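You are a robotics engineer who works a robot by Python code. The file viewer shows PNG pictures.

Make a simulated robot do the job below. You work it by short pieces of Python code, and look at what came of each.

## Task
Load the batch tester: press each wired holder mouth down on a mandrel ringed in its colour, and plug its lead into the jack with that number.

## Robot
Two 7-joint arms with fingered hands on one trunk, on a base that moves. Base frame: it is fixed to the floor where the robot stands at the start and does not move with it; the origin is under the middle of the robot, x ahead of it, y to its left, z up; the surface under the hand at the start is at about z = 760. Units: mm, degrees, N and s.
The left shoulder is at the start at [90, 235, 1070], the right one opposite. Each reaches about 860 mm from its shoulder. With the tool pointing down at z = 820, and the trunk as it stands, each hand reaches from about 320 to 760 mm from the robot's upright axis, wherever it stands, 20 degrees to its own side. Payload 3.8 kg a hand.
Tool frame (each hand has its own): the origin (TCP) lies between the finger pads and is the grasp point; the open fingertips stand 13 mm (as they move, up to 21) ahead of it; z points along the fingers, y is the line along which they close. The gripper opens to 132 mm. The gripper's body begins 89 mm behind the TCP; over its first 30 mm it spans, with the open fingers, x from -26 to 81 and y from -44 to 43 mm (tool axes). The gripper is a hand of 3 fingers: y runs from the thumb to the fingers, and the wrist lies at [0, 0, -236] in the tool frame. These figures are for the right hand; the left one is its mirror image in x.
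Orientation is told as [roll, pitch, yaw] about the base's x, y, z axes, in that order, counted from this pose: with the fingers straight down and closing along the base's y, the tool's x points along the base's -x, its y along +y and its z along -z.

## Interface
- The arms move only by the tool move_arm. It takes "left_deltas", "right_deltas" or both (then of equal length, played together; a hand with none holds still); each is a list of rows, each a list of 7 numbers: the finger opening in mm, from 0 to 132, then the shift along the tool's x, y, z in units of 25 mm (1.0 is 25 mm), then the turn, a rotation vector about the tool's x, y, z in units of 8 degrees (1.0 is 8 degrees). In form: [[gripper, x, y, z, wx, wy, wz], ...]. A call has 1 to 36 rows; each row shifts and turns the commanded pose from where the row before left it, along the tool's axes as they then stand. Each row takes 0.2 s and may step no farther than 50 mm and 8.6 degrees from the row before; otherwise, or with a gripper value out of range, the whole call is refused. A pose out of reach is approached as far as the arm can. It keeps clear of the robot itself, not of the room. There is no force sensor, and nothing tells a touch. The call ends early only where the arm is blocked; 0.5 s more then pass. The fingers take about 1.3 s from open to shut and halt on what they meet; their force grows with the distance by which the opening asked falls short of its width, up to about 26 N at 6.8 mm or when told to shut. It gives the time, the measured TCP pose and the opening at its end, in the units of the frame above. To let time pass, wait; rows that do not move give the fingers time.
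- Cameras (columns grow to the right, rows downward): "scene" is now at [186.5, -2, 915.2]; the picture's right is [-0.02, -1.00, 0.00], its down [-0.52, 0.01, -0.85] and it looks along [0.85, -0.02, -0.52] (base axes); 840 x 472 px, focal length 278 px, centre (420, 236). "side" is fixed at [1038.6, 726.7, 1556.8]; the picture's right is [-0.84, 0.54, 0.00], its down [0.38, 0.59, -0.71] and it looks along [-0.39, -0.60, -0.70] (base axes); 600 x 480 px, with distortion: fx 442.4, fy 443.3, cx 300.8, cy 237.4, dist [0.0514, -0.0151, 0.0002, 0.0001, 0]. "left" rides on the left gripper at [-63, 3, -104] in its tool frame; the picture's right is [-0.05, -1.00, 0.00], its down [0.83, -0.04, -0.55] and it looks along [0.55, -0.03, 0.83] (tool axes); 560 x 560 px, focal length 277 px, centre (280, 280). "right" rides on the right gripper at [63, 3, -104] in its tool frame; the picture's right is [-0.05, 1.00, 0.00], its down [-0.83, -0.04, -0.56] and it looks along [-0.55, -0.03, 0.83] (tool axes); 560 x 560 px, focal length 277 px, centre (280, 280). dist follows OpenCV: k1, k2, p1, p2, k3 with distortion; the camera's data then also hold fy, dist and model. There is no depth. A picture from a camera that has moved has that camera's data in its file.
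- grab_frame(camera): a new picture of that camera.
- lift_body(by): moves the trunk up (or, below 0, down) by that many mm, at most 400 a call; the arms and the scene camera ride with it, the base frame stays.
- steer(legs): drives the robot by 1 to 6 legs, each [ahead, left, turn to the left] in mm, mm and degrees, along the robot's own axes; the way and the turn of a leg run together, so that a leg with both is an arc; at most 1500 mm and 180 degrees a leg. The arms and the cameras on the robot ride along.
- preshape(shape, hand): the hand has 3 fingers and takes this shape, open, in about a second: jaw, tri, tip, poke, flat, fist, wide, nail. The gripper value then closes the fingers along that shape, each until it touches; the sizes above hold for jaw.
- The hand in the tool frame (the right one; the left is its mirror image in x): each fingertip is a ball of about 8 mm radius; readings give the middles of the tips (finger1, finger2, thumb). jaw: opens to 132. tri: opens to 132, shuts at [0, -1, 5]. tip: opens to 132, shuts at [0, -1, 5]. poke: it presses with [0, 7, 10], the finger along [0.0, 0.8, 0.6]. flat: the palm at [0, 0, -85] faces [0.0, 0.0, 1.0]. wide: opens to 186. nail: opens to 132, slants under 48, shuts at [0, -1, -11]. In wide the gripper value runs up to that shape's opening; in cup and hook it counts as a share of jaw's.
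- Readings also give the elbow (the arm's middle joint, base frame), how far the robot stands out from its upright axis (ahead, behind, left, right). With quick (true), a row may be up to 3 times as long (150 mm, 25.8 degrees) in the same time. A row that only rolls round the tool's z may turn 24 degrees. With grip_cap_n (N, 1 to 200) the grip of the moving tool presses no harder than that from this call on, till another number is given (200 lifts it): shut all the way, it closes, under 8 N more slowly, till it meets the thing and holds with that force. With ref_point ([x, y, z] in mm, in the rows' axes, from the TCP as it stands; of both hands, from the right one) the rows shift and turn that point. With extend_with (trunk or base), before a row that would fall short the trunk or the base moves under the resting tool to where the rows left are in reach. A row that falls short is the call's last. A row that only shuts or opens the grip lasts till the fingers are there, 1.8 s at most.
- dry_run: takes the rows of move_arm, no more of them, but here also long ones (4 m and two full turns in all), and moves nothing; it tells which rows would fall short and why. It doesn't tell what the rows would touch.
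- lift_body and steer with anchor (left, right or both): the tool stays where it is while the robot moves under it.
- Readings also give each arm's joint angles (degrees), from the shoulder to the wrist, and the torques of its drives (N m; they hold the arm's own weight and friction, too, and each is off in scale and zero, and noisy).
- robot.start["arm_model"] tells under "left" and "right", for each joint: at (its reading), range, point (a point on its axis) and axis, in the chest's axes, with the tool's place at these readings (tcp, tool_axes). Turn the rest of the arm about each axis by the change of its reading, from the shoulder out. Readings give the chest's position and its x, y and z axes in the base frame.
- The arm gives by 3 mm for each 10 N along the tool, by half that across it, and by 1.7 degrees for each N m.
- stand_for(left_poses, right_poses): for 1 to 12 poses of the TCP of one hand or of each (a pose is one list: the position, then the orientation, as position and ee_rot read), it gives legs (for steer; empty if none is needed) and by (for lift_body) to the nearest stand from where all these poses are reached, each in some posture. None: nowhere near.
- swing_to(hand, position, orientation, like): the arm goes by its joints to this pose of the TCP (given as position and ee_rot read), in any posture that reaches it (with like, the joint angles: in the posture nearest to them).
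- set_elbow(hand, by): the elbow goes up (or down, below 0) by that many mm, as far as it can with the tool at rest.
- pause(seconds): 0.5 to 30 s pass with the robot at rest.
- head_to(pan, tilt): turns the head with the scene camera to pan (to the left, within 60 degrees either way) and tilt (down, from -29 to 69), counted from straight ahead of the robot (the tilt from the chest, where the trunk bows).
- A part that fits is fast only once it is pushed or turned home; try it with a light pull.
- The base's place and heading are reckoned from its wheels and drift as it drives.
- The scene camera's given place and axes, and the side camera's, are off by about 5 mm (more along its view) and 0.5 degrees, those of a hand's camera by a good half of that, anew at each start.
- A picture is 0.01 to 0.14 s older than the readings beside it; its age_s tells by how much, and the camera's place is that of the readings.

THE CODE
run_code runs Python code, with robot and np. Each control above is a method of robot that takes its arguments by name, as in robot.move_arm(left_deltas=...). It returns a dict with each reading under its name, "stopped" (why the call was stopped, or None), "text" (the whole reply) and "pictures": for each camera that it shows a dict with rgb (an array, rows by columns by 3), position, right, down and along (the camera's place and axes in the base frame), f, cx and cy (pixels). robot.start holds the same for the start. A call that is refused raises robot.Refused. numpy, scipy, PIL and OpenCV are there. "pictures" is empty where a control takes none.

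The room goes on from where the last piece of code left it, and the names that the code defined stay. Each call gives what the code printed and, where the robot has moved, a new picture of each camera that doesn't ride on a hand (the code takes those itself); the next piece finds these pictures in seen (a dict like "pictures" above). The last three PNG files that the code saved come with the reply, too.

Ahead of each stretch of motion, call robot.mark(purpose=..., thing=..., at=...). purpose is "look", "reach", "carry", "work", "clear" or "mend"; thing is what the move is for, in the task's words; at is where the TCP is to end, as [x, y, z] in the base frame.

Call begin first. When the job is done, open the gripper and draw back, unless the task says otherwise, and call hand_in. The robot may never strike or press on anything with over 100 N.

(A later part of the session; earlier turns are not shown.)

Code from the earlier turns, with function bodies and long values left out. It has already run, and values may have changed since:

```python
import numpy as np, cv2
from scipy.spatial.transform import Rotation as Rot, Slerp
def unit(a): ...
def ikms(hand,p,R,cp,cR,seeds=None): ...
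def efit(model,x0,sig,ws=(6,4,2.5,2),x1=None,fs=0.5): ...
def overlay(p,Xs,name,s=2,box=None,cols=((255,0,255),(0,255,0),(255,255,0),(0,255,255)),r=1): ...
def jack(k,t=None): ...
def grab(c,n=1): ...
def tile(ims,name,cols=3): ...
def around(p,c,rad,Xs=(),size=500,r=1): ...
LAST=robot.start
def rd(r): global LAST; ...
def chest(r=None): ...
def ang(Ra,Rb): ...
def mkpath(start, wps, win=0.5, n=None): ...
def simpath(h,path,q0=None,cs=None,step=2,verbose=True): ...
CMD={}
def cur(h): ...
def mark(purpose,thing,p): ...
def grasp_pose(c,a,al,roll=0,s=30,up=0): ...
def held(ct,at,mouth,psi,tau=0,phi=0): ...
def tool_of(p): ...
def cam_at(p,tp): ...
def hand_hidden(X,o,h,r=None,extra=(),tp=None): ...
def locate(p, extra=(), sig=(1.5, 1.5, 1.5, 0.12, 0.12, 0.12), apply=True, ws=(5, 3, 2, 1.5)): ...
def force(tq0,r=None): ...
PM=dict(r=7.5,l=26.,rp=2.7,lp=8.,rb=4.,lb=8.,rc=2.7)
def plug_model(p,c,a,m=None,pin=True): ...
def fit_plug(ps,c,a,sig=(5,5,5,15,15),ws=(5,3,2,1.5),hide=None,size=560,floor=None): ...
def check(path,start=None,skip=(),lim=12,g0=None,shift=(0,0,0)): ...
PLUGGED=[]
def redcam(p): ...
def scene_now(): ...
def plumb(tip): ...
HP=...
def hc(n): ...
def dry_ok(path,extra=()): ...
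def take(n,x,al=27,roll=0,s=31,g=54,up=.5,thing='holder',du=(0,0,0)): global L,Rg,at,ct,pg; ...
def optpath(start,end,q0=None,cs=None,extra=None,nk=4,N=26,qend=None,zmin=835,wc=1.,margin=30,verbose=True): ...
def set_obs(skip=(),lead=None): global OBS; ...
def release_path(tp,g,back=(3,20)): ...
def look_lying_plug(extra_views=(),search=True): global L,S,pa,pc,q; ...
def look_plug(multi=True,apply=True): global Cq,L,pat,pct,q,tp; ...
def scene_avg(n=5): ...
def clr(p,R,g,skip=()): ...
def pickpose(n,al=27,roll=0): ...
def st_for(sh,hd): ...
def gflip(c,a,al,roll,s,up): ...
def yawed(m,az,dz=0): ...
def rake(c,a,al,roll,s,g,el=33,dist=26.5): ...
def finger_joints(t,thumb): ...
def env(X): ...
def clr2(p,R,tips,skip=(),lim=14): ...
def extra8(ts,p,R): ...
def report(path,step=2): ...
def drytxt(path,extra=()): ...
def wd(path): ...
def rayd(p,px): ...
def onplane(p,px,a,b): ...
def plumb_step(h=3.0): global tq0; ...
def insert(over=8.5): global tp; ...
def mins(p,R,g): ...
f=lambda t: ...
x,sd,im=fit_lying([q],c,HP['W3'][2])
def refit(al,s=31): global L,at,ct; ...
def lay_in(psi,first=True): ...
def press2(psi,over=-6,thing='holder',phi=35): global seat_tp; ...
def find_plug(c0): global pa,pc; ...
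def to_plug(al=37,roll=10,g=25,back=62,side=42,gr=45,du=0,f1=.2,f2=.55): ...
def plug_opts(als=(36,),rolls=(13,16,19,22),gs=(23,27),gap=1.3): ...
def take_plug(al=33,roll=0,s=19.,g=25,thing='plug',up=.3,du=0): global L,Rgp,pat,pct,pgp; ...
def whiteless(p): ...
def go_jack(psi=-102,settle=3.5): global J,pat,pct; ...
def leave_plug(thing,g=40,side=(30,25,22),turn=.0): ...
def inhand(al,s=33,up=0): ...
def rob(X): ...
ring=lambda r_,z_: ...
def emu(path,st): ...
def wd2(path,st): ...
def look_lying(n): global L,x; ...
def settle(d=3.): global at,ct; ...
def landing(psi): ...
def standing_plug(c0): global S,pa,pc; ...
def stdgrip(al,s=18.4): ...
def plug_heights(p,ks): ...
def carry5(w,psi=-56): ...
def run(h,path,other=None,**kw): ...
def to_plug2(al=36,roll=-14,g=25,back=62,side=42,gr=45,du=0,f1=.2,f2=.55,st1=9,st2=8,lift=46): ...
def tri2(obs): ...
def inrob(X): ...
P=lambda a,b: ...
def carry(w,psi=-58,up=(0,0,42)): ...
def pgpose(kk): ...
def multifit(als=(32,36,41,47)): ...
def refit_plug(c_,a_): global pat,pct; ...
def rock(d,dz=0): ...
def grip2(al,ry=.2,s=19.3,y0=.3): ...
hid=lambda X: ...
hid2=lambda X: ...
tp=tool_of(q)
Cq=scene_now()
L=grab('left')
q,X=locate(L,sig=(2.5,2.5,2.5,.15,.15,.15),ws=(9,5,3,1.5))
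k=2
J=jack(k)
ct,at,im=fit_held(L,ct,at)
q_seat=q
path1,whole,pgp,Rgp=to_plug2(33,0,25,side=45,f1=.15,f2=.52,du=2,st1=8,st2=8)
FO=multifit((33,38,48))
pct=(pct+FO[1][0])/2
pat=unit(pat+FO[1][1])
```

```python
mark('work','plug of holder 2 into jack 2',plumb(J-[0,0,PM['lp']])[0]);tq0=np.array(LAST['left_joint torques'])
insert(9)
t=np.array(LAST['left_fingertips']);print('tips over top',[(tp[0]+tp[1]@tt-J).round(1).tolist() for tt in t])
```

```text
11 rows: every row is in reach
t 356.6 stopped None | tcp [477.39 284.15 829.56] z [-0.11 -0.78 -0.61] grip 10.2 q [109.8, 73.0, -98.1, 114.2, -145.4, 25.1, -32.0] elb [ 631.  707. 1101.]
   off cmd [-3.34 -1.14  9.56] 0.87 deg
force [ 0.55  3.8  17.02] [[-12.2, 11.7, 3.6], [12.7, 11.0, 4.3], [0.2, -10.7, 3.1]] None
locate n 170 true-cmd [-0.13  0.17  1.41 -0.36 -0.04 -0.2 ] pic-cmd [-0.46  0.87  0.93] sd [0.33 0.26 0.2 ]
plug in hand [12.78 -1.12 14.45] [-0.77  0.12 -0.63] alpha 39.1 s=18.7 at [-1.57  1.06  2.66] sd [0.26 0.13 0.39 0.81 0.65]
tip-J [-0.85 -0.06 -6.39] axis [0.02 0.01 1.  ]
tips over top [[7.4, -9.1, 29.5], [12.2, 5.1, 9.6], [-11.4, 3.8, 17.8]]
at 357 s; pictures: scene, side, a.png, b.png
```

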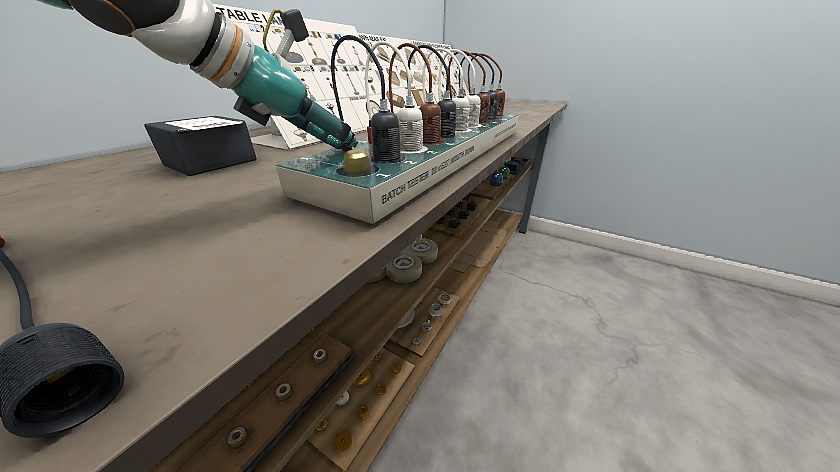

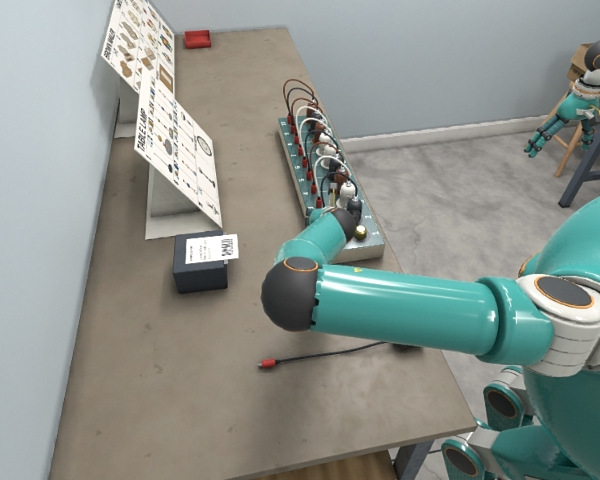

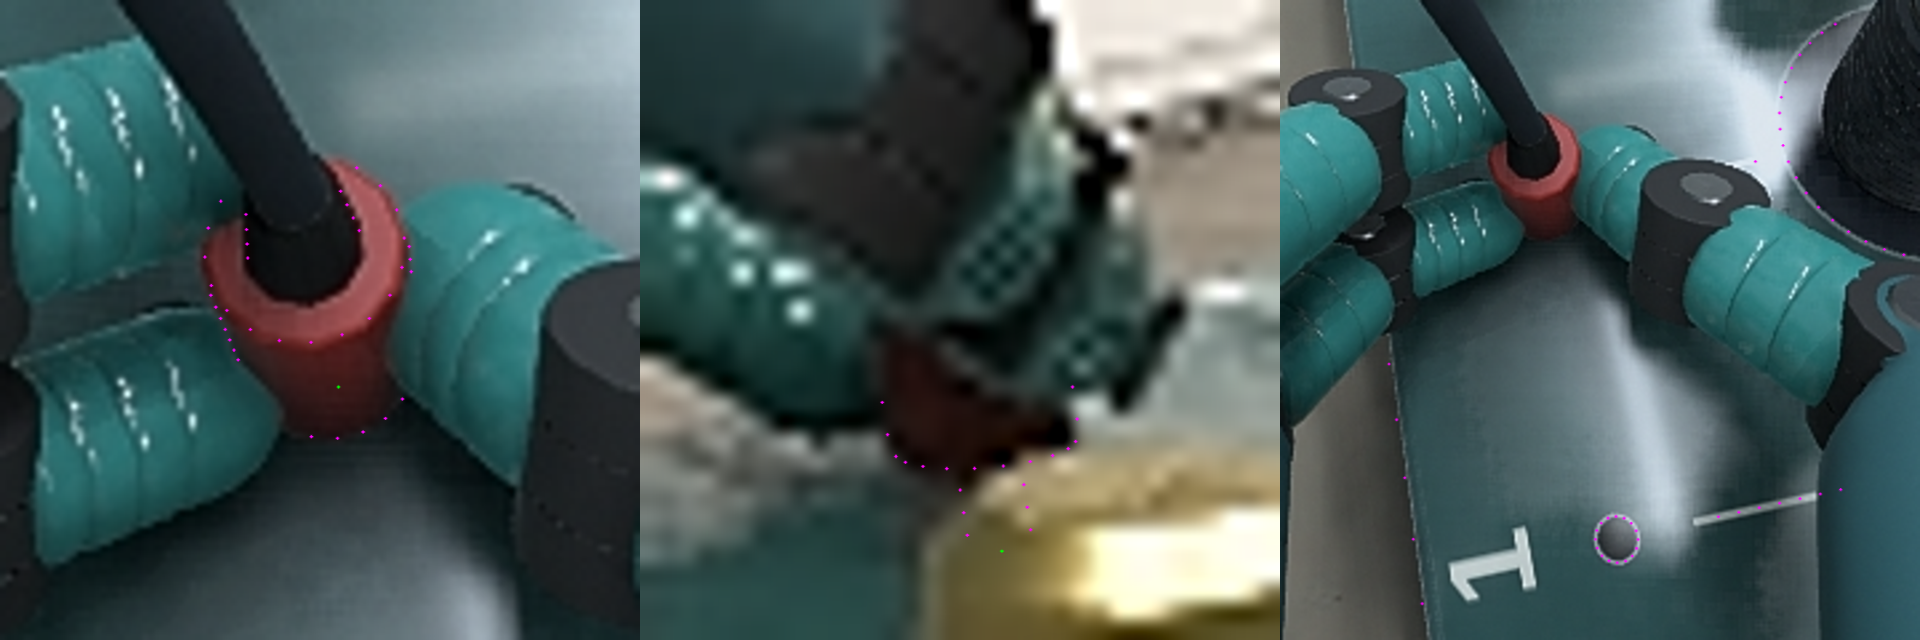

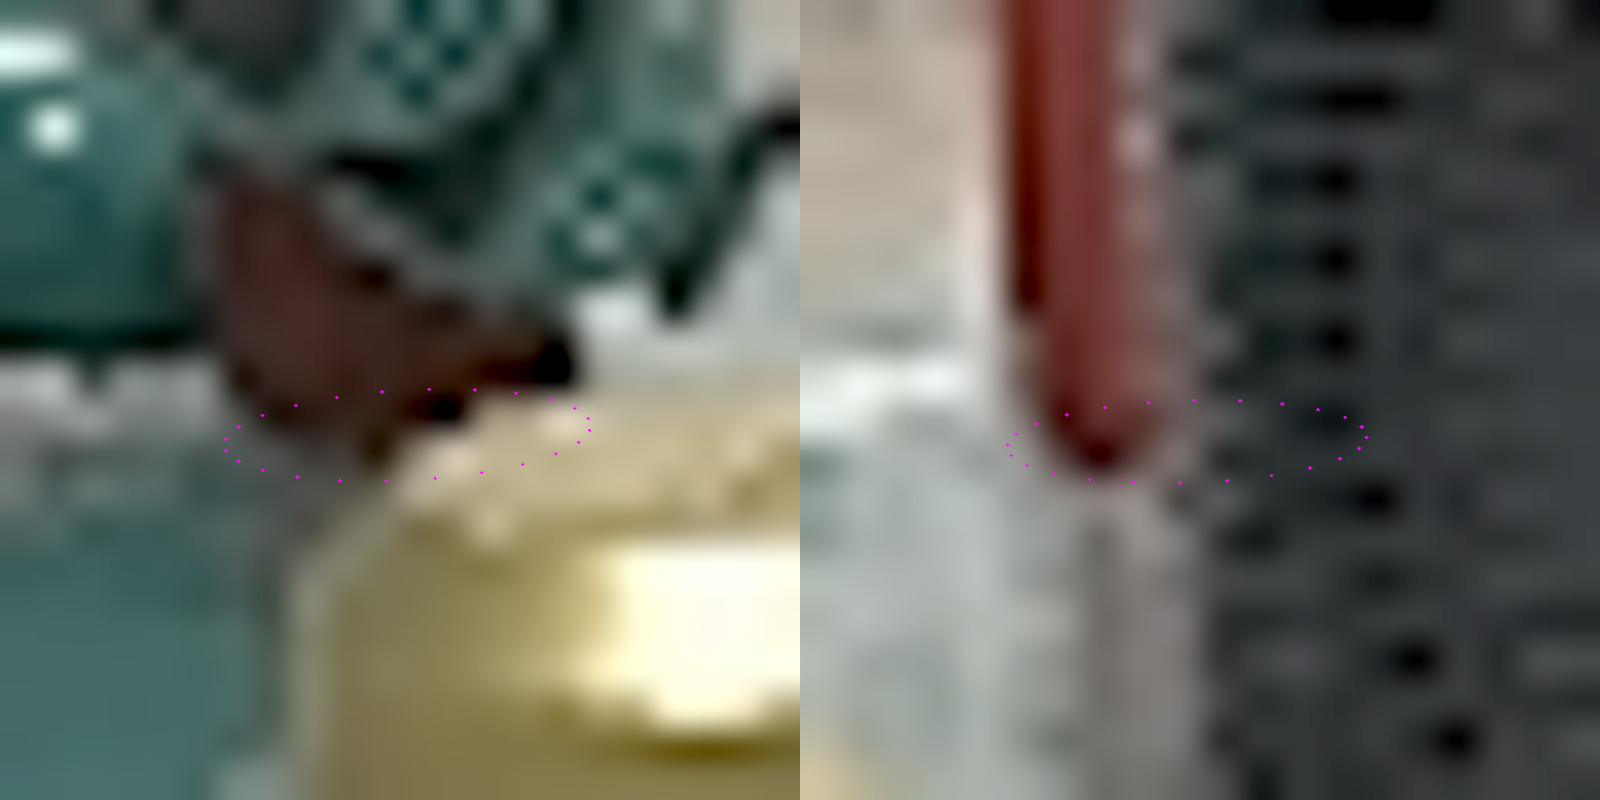

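```python
base=tp[0]+tp[1]@pct;print(base-J)
path1,pn,Rn=release_path(tp,21)
c4,a4=grip2(38,.18,19.2);pG,RG=held(c4,a4,J+[.2,0,base[2]-J[2]],-97);print(pG-pn,ang(RG,Rn))
path=path1+[((pn+pG)/2,Slerp([0,1],Rot.from_matrix([Rn,RG]))(.5).as_matrix(),21),(pG,RG,21),(pG,RG,21)]
mark('mend','plug of holder 2 (grip too low)',pG);r=run('left',path);tq0=np.array(LAST['left_joint torques'])
r=run('left',[(pG,RG,0)]);print(r['left_fingertips'])
pct,pat=c4.copy(),a4.copy();look_plug(False,apply=True)
t=np.array(LAST['left_fingertips']);print('tips over base',[(tp[1]@(tt-pct)).round(1).tolist() for tt in t])
```

```text
[-0.7   0.06  2.  ]
[ 0.73 -0.25  3.22] 4.736951325902317
t 358.6 stopped None | tcp [478.93 285.17 831.36] z [-0.09 -0.79 -0.6 ] grip 18.9 q [109.1, 73.4, -97.1, 115.6, -148.9, 27.3, -33.2] elb [ 633.  709. 1098.]
   off cmd [-2.53  0.13 -2.27] 0.54 deg
t 359.9 stopped None | tcp [478.72 284.87 831.66] z [-0.09 -0.79 -0.6 ] grip 8.2 q [109.1, 73.4, -97.0, 115.6, -148.9, 27.3, -33.1] elb [ 629.  713. 1098.]
   off cmd [-2.74 -0.16 -1.97] 0.54 deg
[[-12.0, 8.7, 3.8], [12.0, 11.0, 4.6], [-0.5, -12.3, 3.4]]
locate n 181 true-cmd [ 0.29  0.34 -0.06 -0.16 -0.04 -0.06] pic-cmd [ 0.39 -0.51  0.11] sd [0.32 0.23 0.19]
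plug in hand [15.52 -3.59 16.53] [-0.75  0.24 -0.62] alpha 38.4 s=18.7 at [1.56 0.88 4.92] sd [0.27 0.16 0.42 0.78 0.75]
tip-J [-0.58 -0.18 -6.9 ] axis [0.07 0.02 1.  ]
tips over base [[4.8, -8.4, 31.3], [14.0, 3.8, 12.5], [-11.7, 3.7, 18.8]]
at 360 s; pictures: scene, side, a.png
```

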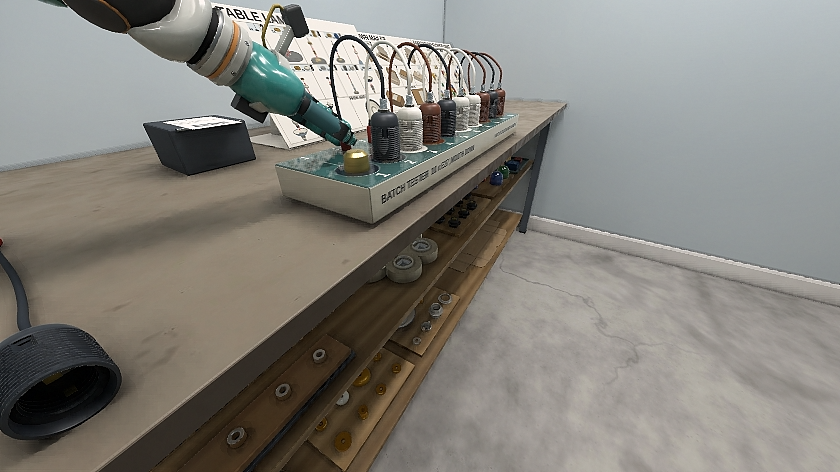

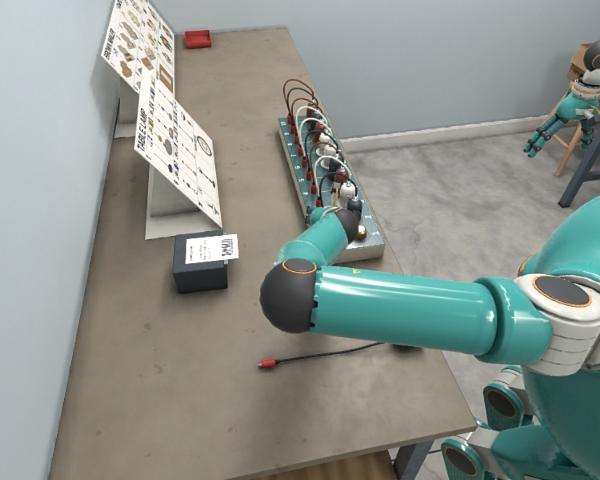

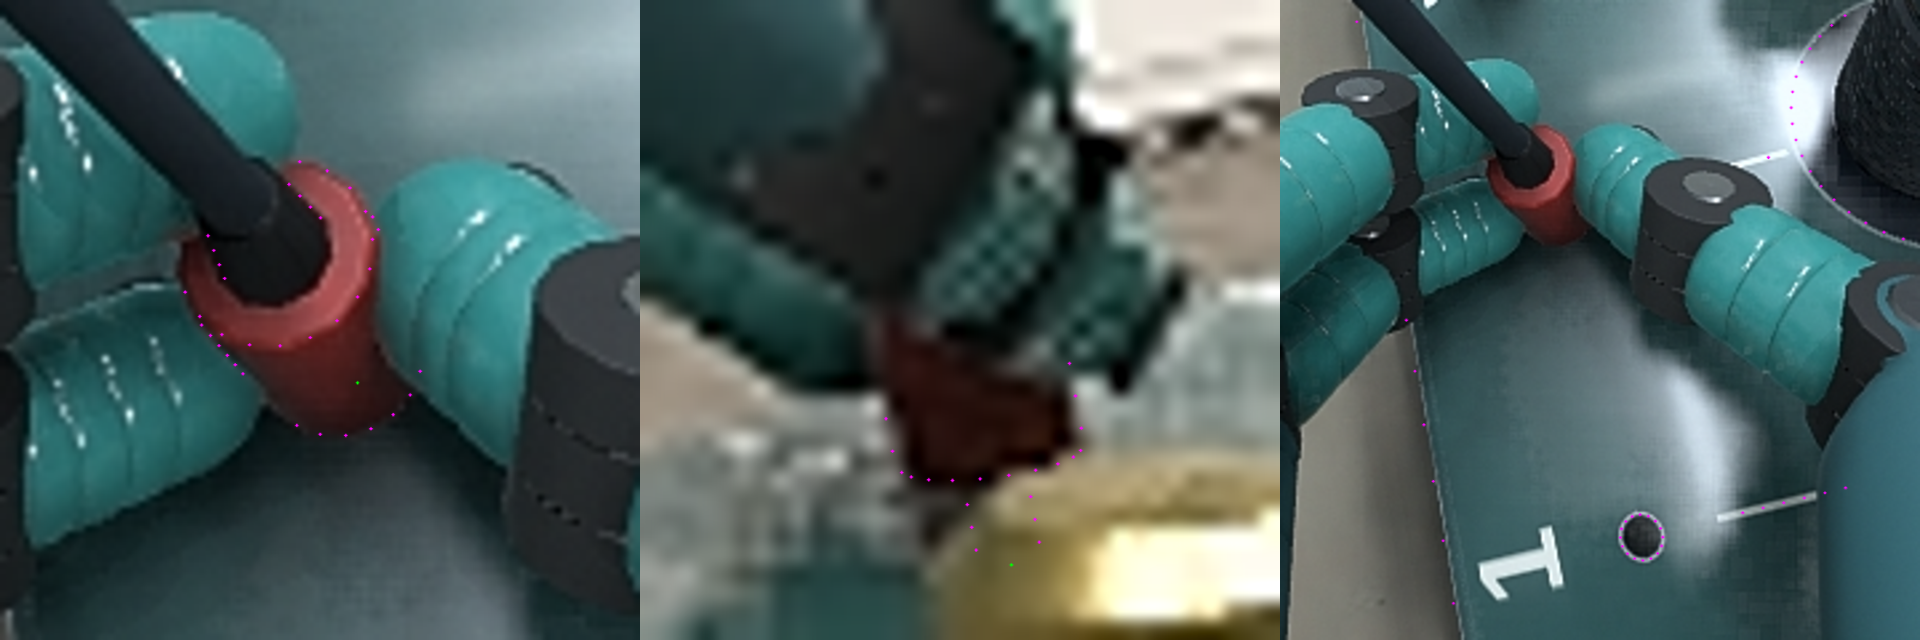

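```python
def home(over=11.5):
    global tp
    base=tp[0]+tp[1]@pct;b=np.array([base[0]*.5+J[0]*.5,base[1]*.5+J[1]*.5,base[2]])
    P1=plumb(b-[0,0,PM['lp']]);P2=(P1[0]-[0,0,base[2]-J[2]],P1[1])
    path=mkpath(cur('left'),[(*P1,0,15,14),(P2[0]-[0,0,over],P2[1],0,16)],win=.2);path+=[path[-1]];dry_ok(path)
    mark('work','plug of holder %d into jack %d'%(k,k),P2[0])
    r=run('left',path);print('force',force(tq0),r['left_fingertips'])
    sv=CMD['left'];CMD['left']=P2;look_plug(False,apply=False);CMD['left']=sv
    t=np.array(LAST['left_fingertips']);print('tips over top',[(tp[0]+tp[1]@tt-J).round(1).tolist() for tt in t])
home(11)
```

```text
8 rows: every row is in reach
t 361.6 stopped None | tcp [477.58 283.37 830.56] z [-0.04 -0.79 -0.61] grip 8.9 q [109.1, 71.9, -96.8, 116.3, -150.9, 31.7, -34.1] elb [ 626.  705. 1094.]
   off cmd [-2.63 -1.69  9.45] 1.19 deg
force [ 0.63  2.59 18.76] [[-12.0, 8.7, 3.8], [12.6, 12.0, 4.8], [-0.1, -11.0, 3.4]]
locate n 176 true-cmd [-0.91 -0.83 -0.19 -0.49 -0.03 -0.14] pic-cmd [-0.9  -1.75 -1.68] sd [0.33 0.25 0.19]
plug in hand [15.11 -2.88 14.68] [-0.75  0.27 -0.6 ] alpha 37.2 s=18.7 at [1.07 2.08 3.38] sd [0.35 0.15 0.53 0.79 0.75]
tip-J [-0.47  0.1  -6.94] axis [ 0.02 -0.01  1.  ]
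tips over top [[1.7, -9.6, 31.3], [13.3, 2.5, 13.0], [-12.5, 2.4, 17.8]]
at 362 s; pictures: scene, side, a.png
```

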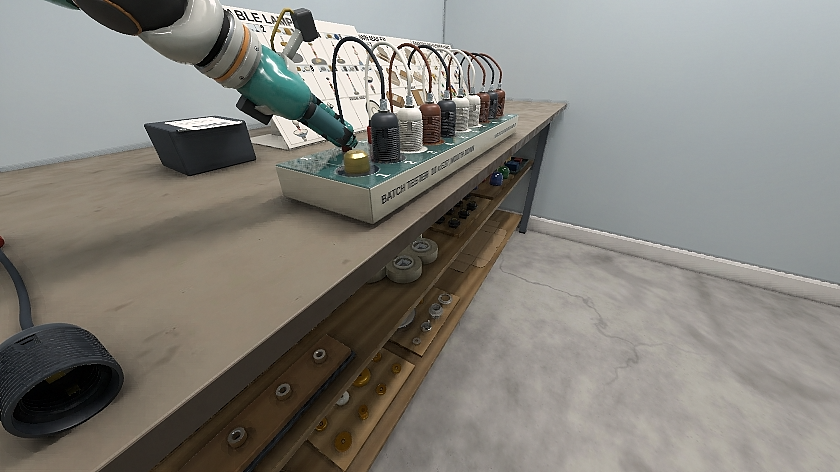

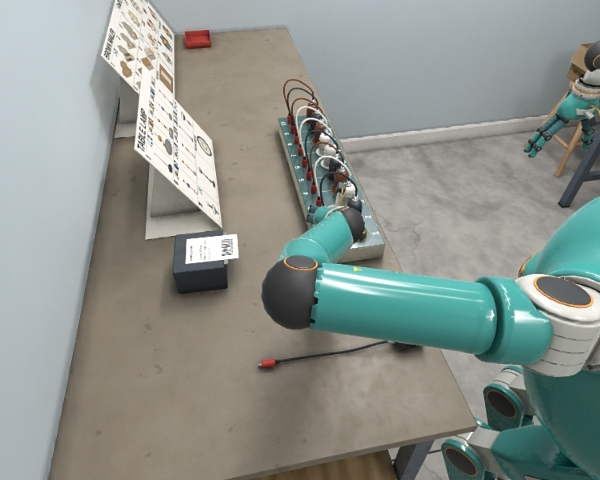

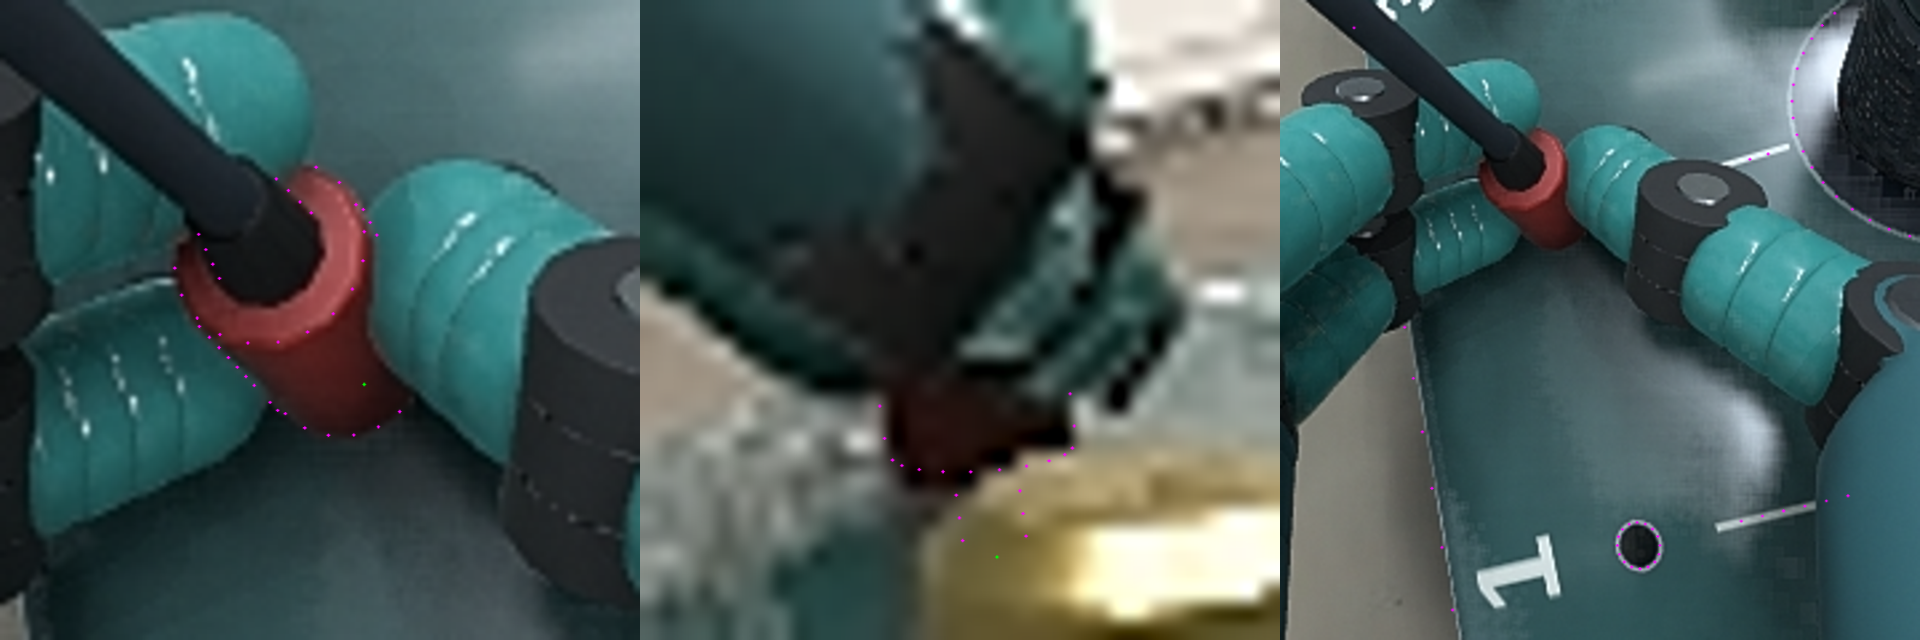

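```python
def check_free(ks,use_scene=True,name='a.png'):
    global L,q,tp,Cq
    L=grab('left',3);q,X=locate(L,sig=(2.5,2.5,2.5,.15,.15,.15),ws=(9,5,3,1.5));tp=tool_of(q);Cq=scene_now();out=[]
    h1=lambda X:hand_hidden(X,q['position'],'left',tp=tp);h2=lambda X:hand_hidden(X,Cq['position'],'left',tp=tp)
    for kk in ks:
        c3,a3,ims=fit_plug([q,Cq] if use_scene else [q],jack(kk)+[-.5,0,0],np.array([.02,0,1.]),sig=(1,.4,2,4,4),ws=(2.5,1.5),hide=[h1,h2] if use_scene else [h1],floor=False);print(kk,'base-J',c3-jack(kk),'tilt',np.degrees(a3[:2]));out+=ims[:1]
    tile([overlay(q,[X],None,1.0)]+out,name)
PLUGGED.append(2)
path1,pn,Rn=release_path(tp,28);pn=pn+[0,0,.3]
back=(pn+[4,42,28],Rn)
path=path1+mkpath((pn,Rn),[(*back,28,120)],win=.35);set_obs();check(path[3:],start=(pn,Rn),g0=28)
mark('clear','plug of holder 2',back[0]);r=run('left',path)
check_free((2,3),False)
```

```text
hand clearance {'tester': (7.4, 0, [0, -23, 4]), 'm1': (10.8, 0, [11, -61, -40]), 'loop2': (3.5, 1, [-12, 22, 5]), 'plug2': (6.7, 0, [-12, 22, 5])}
t 364.1 stopped None | tcp [481.93 326.76 859.06] z [-0.05 -0.78 -0.62] grip 28.5 q [112.5, 80.4, -98.8, 125.2, -147.5, 32.3, -35.8] elb [ 633.  747. 1122.]
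   off cmd [-2.27 -0.3  -1.17] 0.58 deg
locate n 187 true-cmd [ 0.11  0.76 -0.88 -0.04 -0.01  0.04] pic-cmd [-1.36  1.12 -1.15] sd [0.41 0.27 0.34]
plug mid [481.2  281.79 822.7 ] axis [0.03 0.   1.  ] az 4 el 88 tip [480.6  281.75 801.31] sd [0.1  0.36 0.66 0.51 1.02]
2 base-J [-0.46 -0.13  0.31] tilt [1.6  0.11]
plug mid [480.63 221.79 822.9 ] axis [ 0.02 -0.    1.  ] az -8 el 89 tip [480.27 221.85 801.5 ] sd [0.12 0.38 0.46 0.61 1.36]
3 base-J [-0.89 -0.08  0.5 ] tilt [ 0.96 -0.14]
at 364 s; pictures: scene, side, a.png
```

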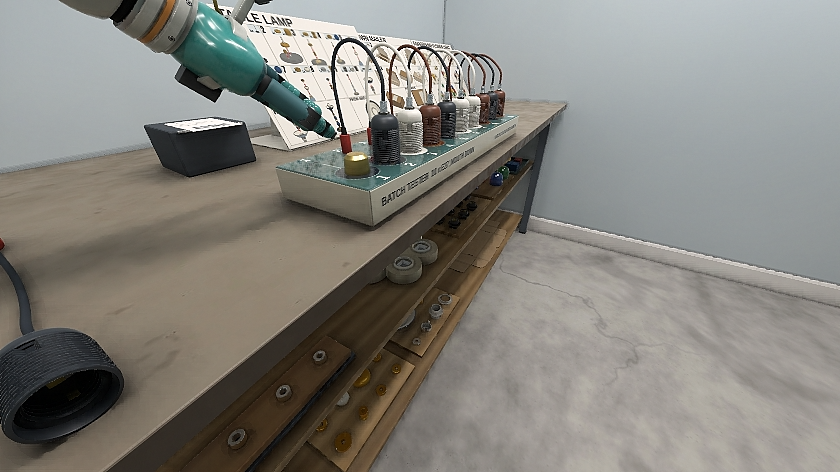

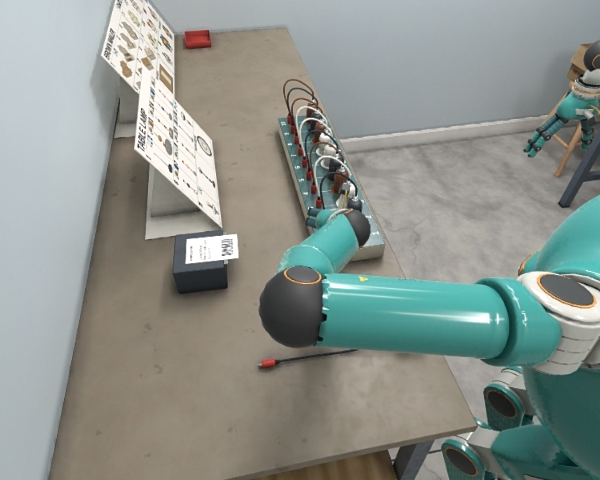

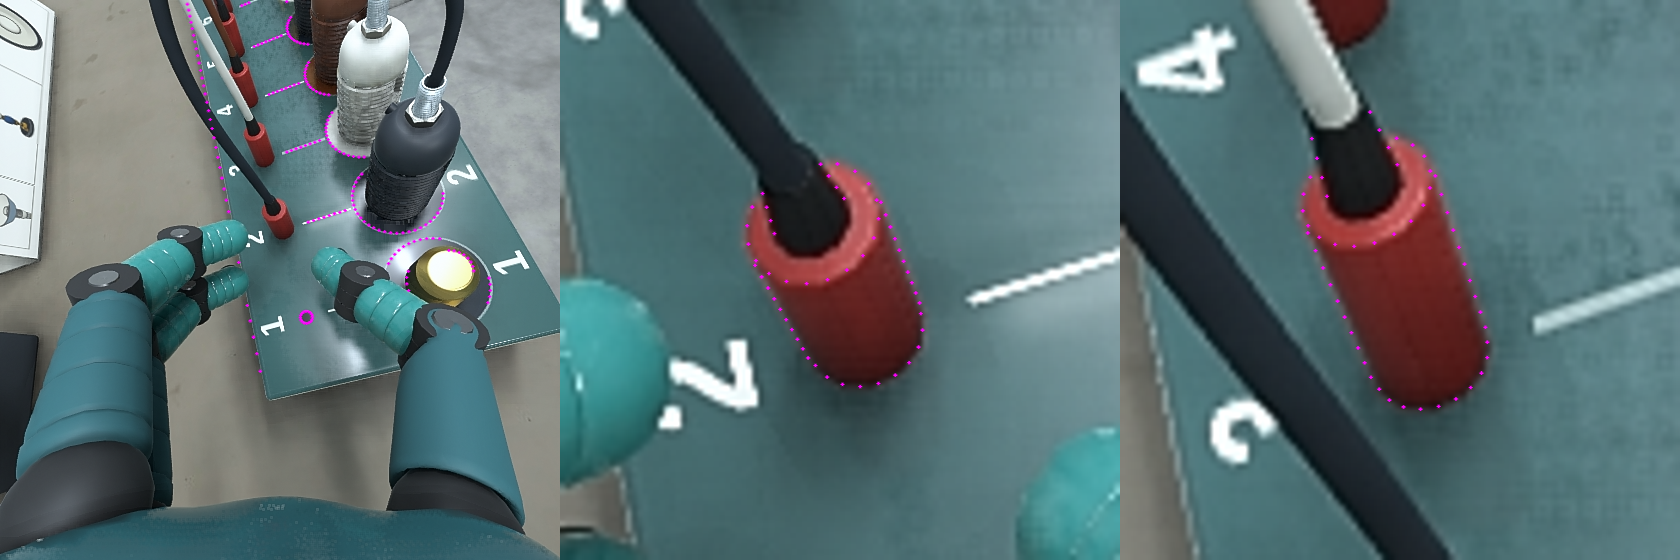

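```python
def sleeve_fit(ps,kk,x0=None,sig=(.8,.4,1.5,6,6),show=True):
    c0=jack(kk);rp=[redcam(p) for p in ps]
    def model(x):
        out=[]
        for p in rp:
            c=c0+x[:3];a=unit([x[3]/57.3,x[4]/57.3,1]);X,T,W=plug_model(p,c,a,pin=False)
            s=(X-c)@a;rr=np.linalg.norm(X-c-np.outer(s,a),axis=1);W=W*(rr>6)
            out.append((p,X,T,W))
        return out
    x_,sd=efit(model,np.array([-.5,0,0,1,0.]) if x0 is None else x0,list(sig),(2.5,1.5,1.2));print(kk,x_,sd)
    return [around(p,c0+[0,0,13],22,[X[W>0]],450) for p,X,T,W in model(x_)]
ims=[]
for kk in (2,3,4): ims+=sleeve_fit([q],kk)
Sc=scene_avg(8);ims+=sleeve_fit([Sc],2,sig=(.4,.4,1.5,6,6));tile(ims,'a.png',cols=4)
```

```text
2 [-0.45 -0.15  0.14  1.56 -0.33] [0.17 0.34 0.76 0.59 1.18]
3 [-0.84 -0.13  0.32  0.81 -0.79] [0.22 0.37 0.57 0.73 1.61]
4 [-0.77 -0.01  0.01 -0.22 -1.07] [0.26 0.39 0.53 0.95 2.15]
2 [-0.5  -0.04  0.16  3.77 -1.04] [0.36 0.35 0.41 2.99 2.94]
at 364 s; pictures: a.png
```

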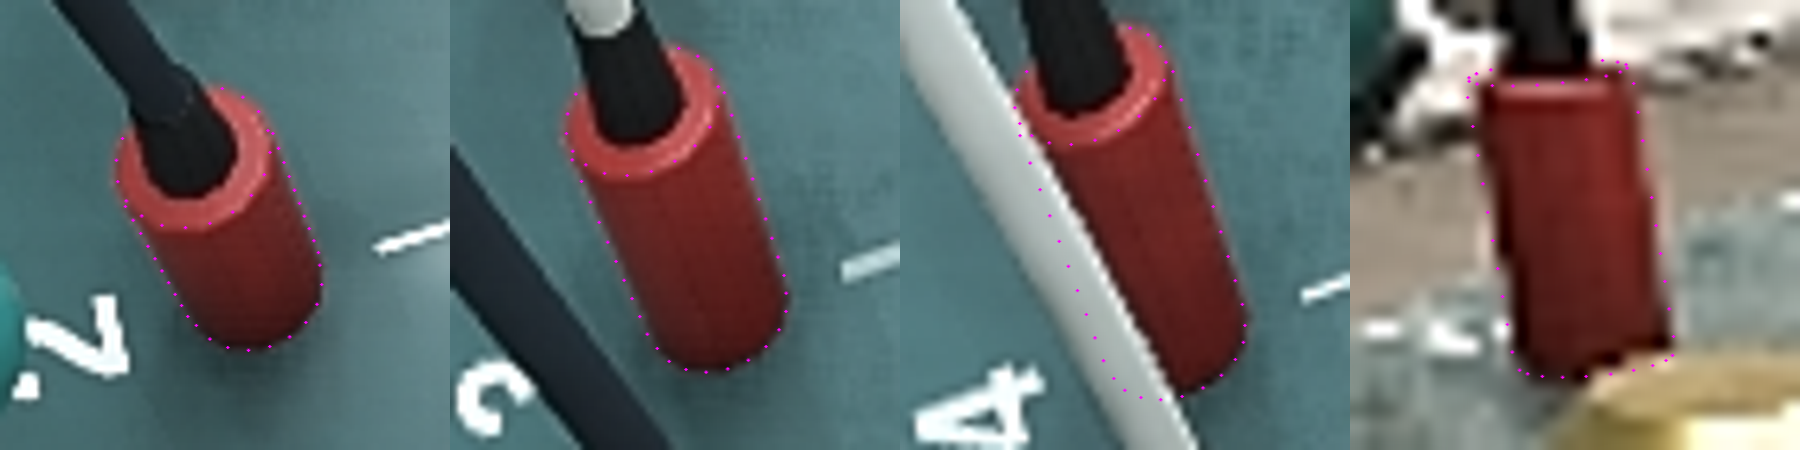

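```python
n='K2';HP['K2']=[356.5,614.5,.8];al=35;roll=-6;set_obs()
pg,Rg=grasp_pose(*hc(n),al,roll,31.5,.3); pre=(pg-58*Rg[:,2],Rg)
qe=ikms('left',*pre,*chest(),[[120,100,-100,130,-55,55,0]])[0];print(np.round(qe[0]),qe[1:],wd([(pg,Rg,0)]),clr(pg,Rg,49))
way,Q=optpath(cur('left'),(pre[0]+[6,-18,22],Rg),qend=qe[0],nk=3,zmin=875,margin=30,via=[0,0,25],verbose=False)
path=mkpath(cur('left'),[(p,R,49,230,42) for p,R in way]+[(*pre,49,110)],win=.5);print(wd(path));check(path);simpath('left',path+[(pg,Rg,49)]);print(drytxt(path,[(pg,Rg,49)]))
```

```text
[ 117.  100. -107.  130.  -51.   63.    5.] (np.float64(0.0014988766320446643), ('table', 'cam', 99), np.float64(0.003390273832216328)) [323] {'table': (7.5, [-12, 33, 5]), 'K2': (5.6, [0, -33, 4])}
[364, 359, 354, 354, 356, 358, 359, 359, 357, 349, 341]
hand clearance {}
1 [486. 334. 865.] [ 115.   82.  -99.  126. -141.   33.  -35.] e0.0 ('tester', 'hand', 98) [ 634.  753. 1133.]
3 [486. 354. 875.] [ 119.   84.  -99.  127. -125.   38.  -31.] e0.0 ('tester', 'hand', 120) [ 632.  761. 1148.]
5 [482. 381. 880.] [ 122.   85.  -98.  128. -109.   43.  -28.] e0.0 ('tester', 'hand', 140) [ 630.  770. 1158.]
7 [477. 411. 883.] [125.  87. -97. 128. -95.  49. -23.] e0.0 ('tester', 'hand', 156) [ 628.  779. 1165.]
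9 [471. 444. 885.] [126.  89. -97. 128. -83.  55. -18.] e0.0 ('tester', 'hand', 171) [ 628.  790. 1169.]
11 [462. 480. 887.] [127.  91. -97. 127. -72.  60. -12.] e0.0 ('tester', 'cam', 174) [ 627.  804. 1171.]
13 [451. 516. 884.] [126.  94. -98. 127. -62.  63.  -6.] e0.0 ('tester', 'cam', 178) [ 627.  818. 1168.]
15 [442. 551. 872.] [ 124.   96. -101.  127.  -55.   65.   -0.] e0.0 ('table', 'cam', 158) [ 627.  831. 1162.]
17 [432. 585. 854.] [ 121.   98. -104.  127.  -50.   66.    5.] e0.0 ('table', 'cam', 126) [ 627.  843. 1155.]
19 [425. 608. 832.] [ 118.  100. -107.  129.  -51.   63.    5.] e0.0 ('table', 'cam', 101) [ 627.  854. 1149.]
21 [391. 615. 783.] [ 112.   94. -111.  133.  -58.   51.    9.] e0.0 ('table', 'cam', 51) [ 634.  826. 1134.]
every row is in reach
at 364 s; pictures: scene, side
```

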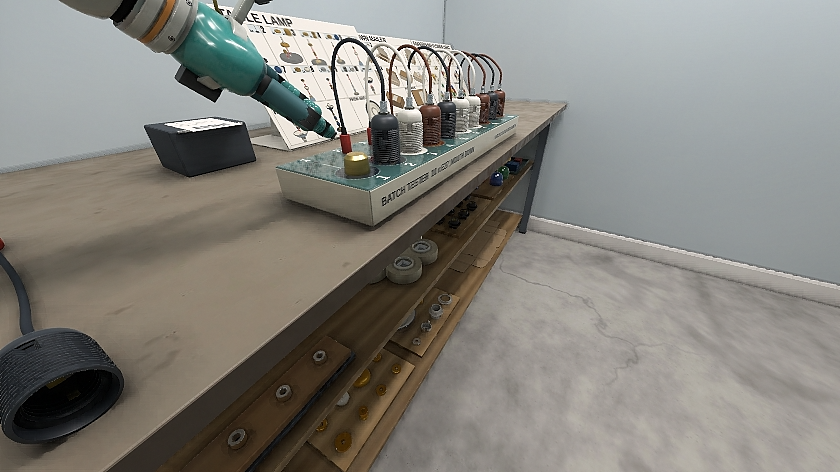

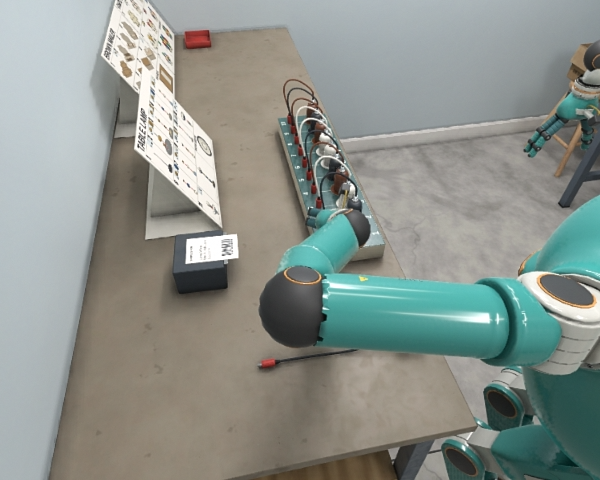

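```python
import inspect
print(n,pg,len(path),cur('left'))
```

```text
K2 [390.7  614.58 782.83] 21 (array([484.31, 327.82, 859.35]), array([[ 0.35,  0.94, -0.05],
       [ 0.57, -0.26, -0.78],
       [-0.75,  0.24, -0.62]]))
at 364 s; pictures: none, as the robot has not moved
```

```python
print(np.round(path[0][0]),np.round(path[-1][0]));check(path);dry_ok(path)
mark('reach','black holder for mandrel 1',pg); r=run('left',path); look_lying(n)
```

```text
[485. 329. 860.] [424. 610. 830.]
hand clearance {}
21 rows: every row is in reach
t 368.6 stopped None | tcp [418.63 609.21 829.76] z [-0.57  0.07 -0.82] grip 48.6 q [116.9, 100.1, -105.5, 130.5, -51.9, 62.1, 7.2] elb [ 625.  856. 1144.]
   off cmd [-5.4  -0.86 -0.32] 0.71 deg
[360.82 616.11 778.14  -0.13] [0.68 0.13 0.36 0.17]
at 369 s; pictures: scene, side, a.png
```

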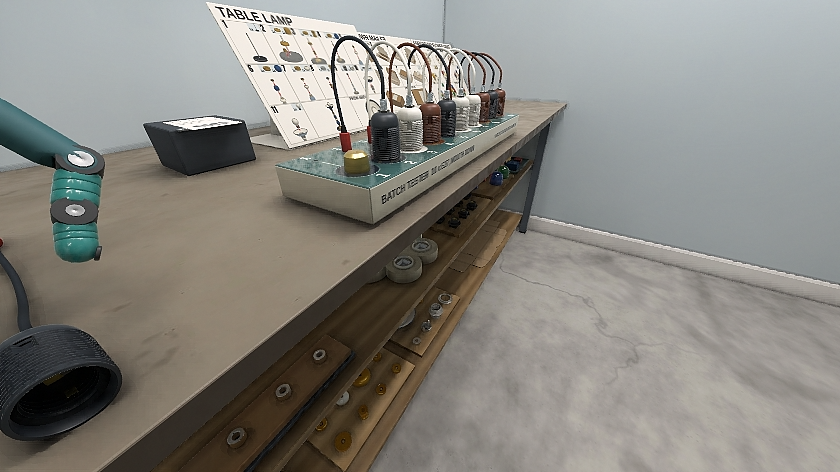

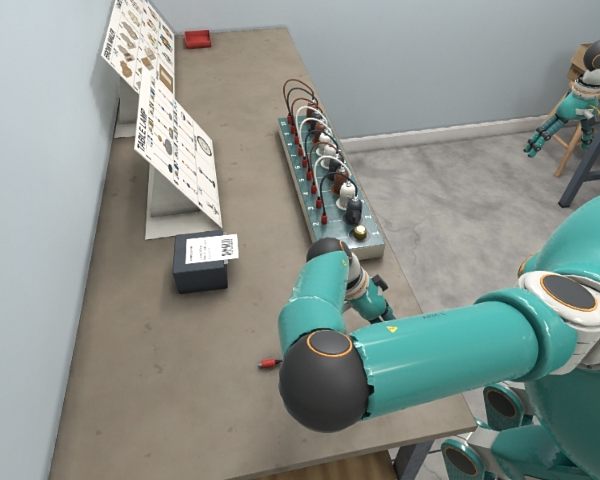

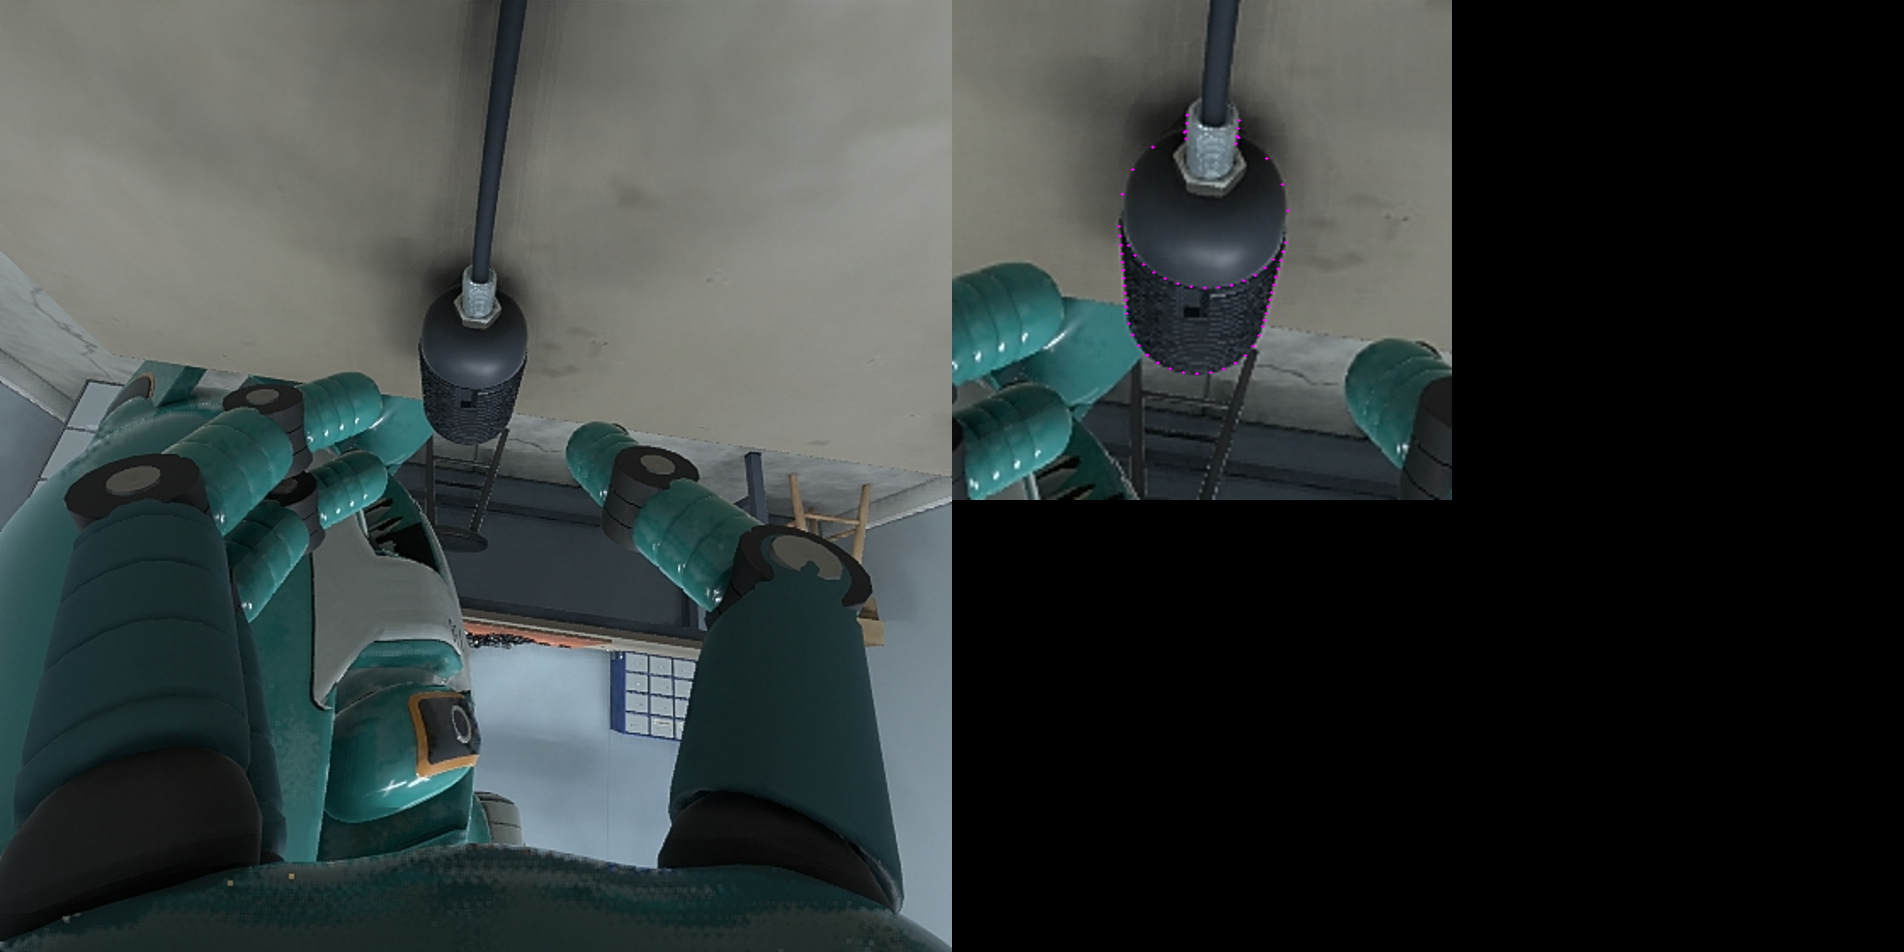

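```python
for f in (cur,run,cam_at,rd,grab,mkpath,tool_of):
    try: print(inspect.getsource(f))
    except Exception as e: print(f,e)
print(CMD['left'])
L2=grab('left');print(tool_of(L2))
```

```text
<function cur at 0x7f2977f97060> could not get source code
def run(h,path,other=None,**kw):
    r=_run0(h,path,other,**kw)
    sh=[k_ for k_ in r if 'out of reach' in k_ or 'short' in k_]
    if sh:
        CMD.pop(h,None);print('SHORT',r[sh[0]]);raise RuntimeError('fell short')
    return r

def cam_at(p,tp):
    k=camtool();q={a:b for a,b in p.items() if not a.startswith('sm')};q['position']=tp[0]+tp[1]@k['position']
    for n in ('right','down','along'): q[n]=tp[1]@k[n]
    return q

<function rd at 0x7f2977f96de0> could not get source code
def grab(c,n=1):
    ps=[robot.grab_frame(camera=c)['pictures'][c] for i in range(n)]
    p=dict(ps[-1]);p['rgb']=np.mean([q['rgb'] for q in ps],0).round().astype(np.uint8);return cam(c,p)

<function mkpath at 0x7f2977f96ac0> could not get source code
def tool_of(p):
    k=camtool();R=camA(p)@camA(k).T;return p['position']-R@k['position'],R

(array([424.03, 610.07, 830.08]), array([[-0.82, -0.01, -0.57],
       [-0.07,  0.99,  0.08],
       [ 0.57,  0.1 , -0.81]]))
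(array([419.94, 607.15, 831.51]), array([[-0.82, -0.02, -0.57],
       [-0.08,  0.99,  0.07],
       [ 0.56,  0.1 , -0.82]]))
at 369 s; pictures: none, as the robot has not moved
```

```python
im=take('K2',x,35,-6,31.5,49,up=.3,thing='black holder for mandrel 1')
print(ct,at);tile([overlay(L,[],None,1.7),im],'a.png')
```

```text
hand clearance {'table': (7.2, 4, [-12, 33, 5])}
7 rows: every row is in reach
t 371.2 stopped None | tcp [391.63 612.95 781.56] z [-0.57  0.08 -0.82] grip 32.0 q [113.0, 93.9, -110.9, 132.7, -58.2, 51.9, 9.4] elb [ 634.  827. 1134.]
   off cmd [-3.38 -2.67 -0.99] 0.88 deg
[[-12.2, 24.1, 4.5], [12.1, 22.6, 5.0], [-0.3, -23.3, 2.5]]
held change [ 0.51  0.81  0.44  1.33 -1.04] sd [0.58 0.1  0.65 0.37 0.19] -> [25.74  0.23 24.01] [-0.81  0.02 -0.59] alpha 36.3 mid [1.57 0.78 6.24]
[25.74  0.23 24.01] [-0.81  0.02 -0.59]
at 371 s; pictures: scene, side, a.png
```

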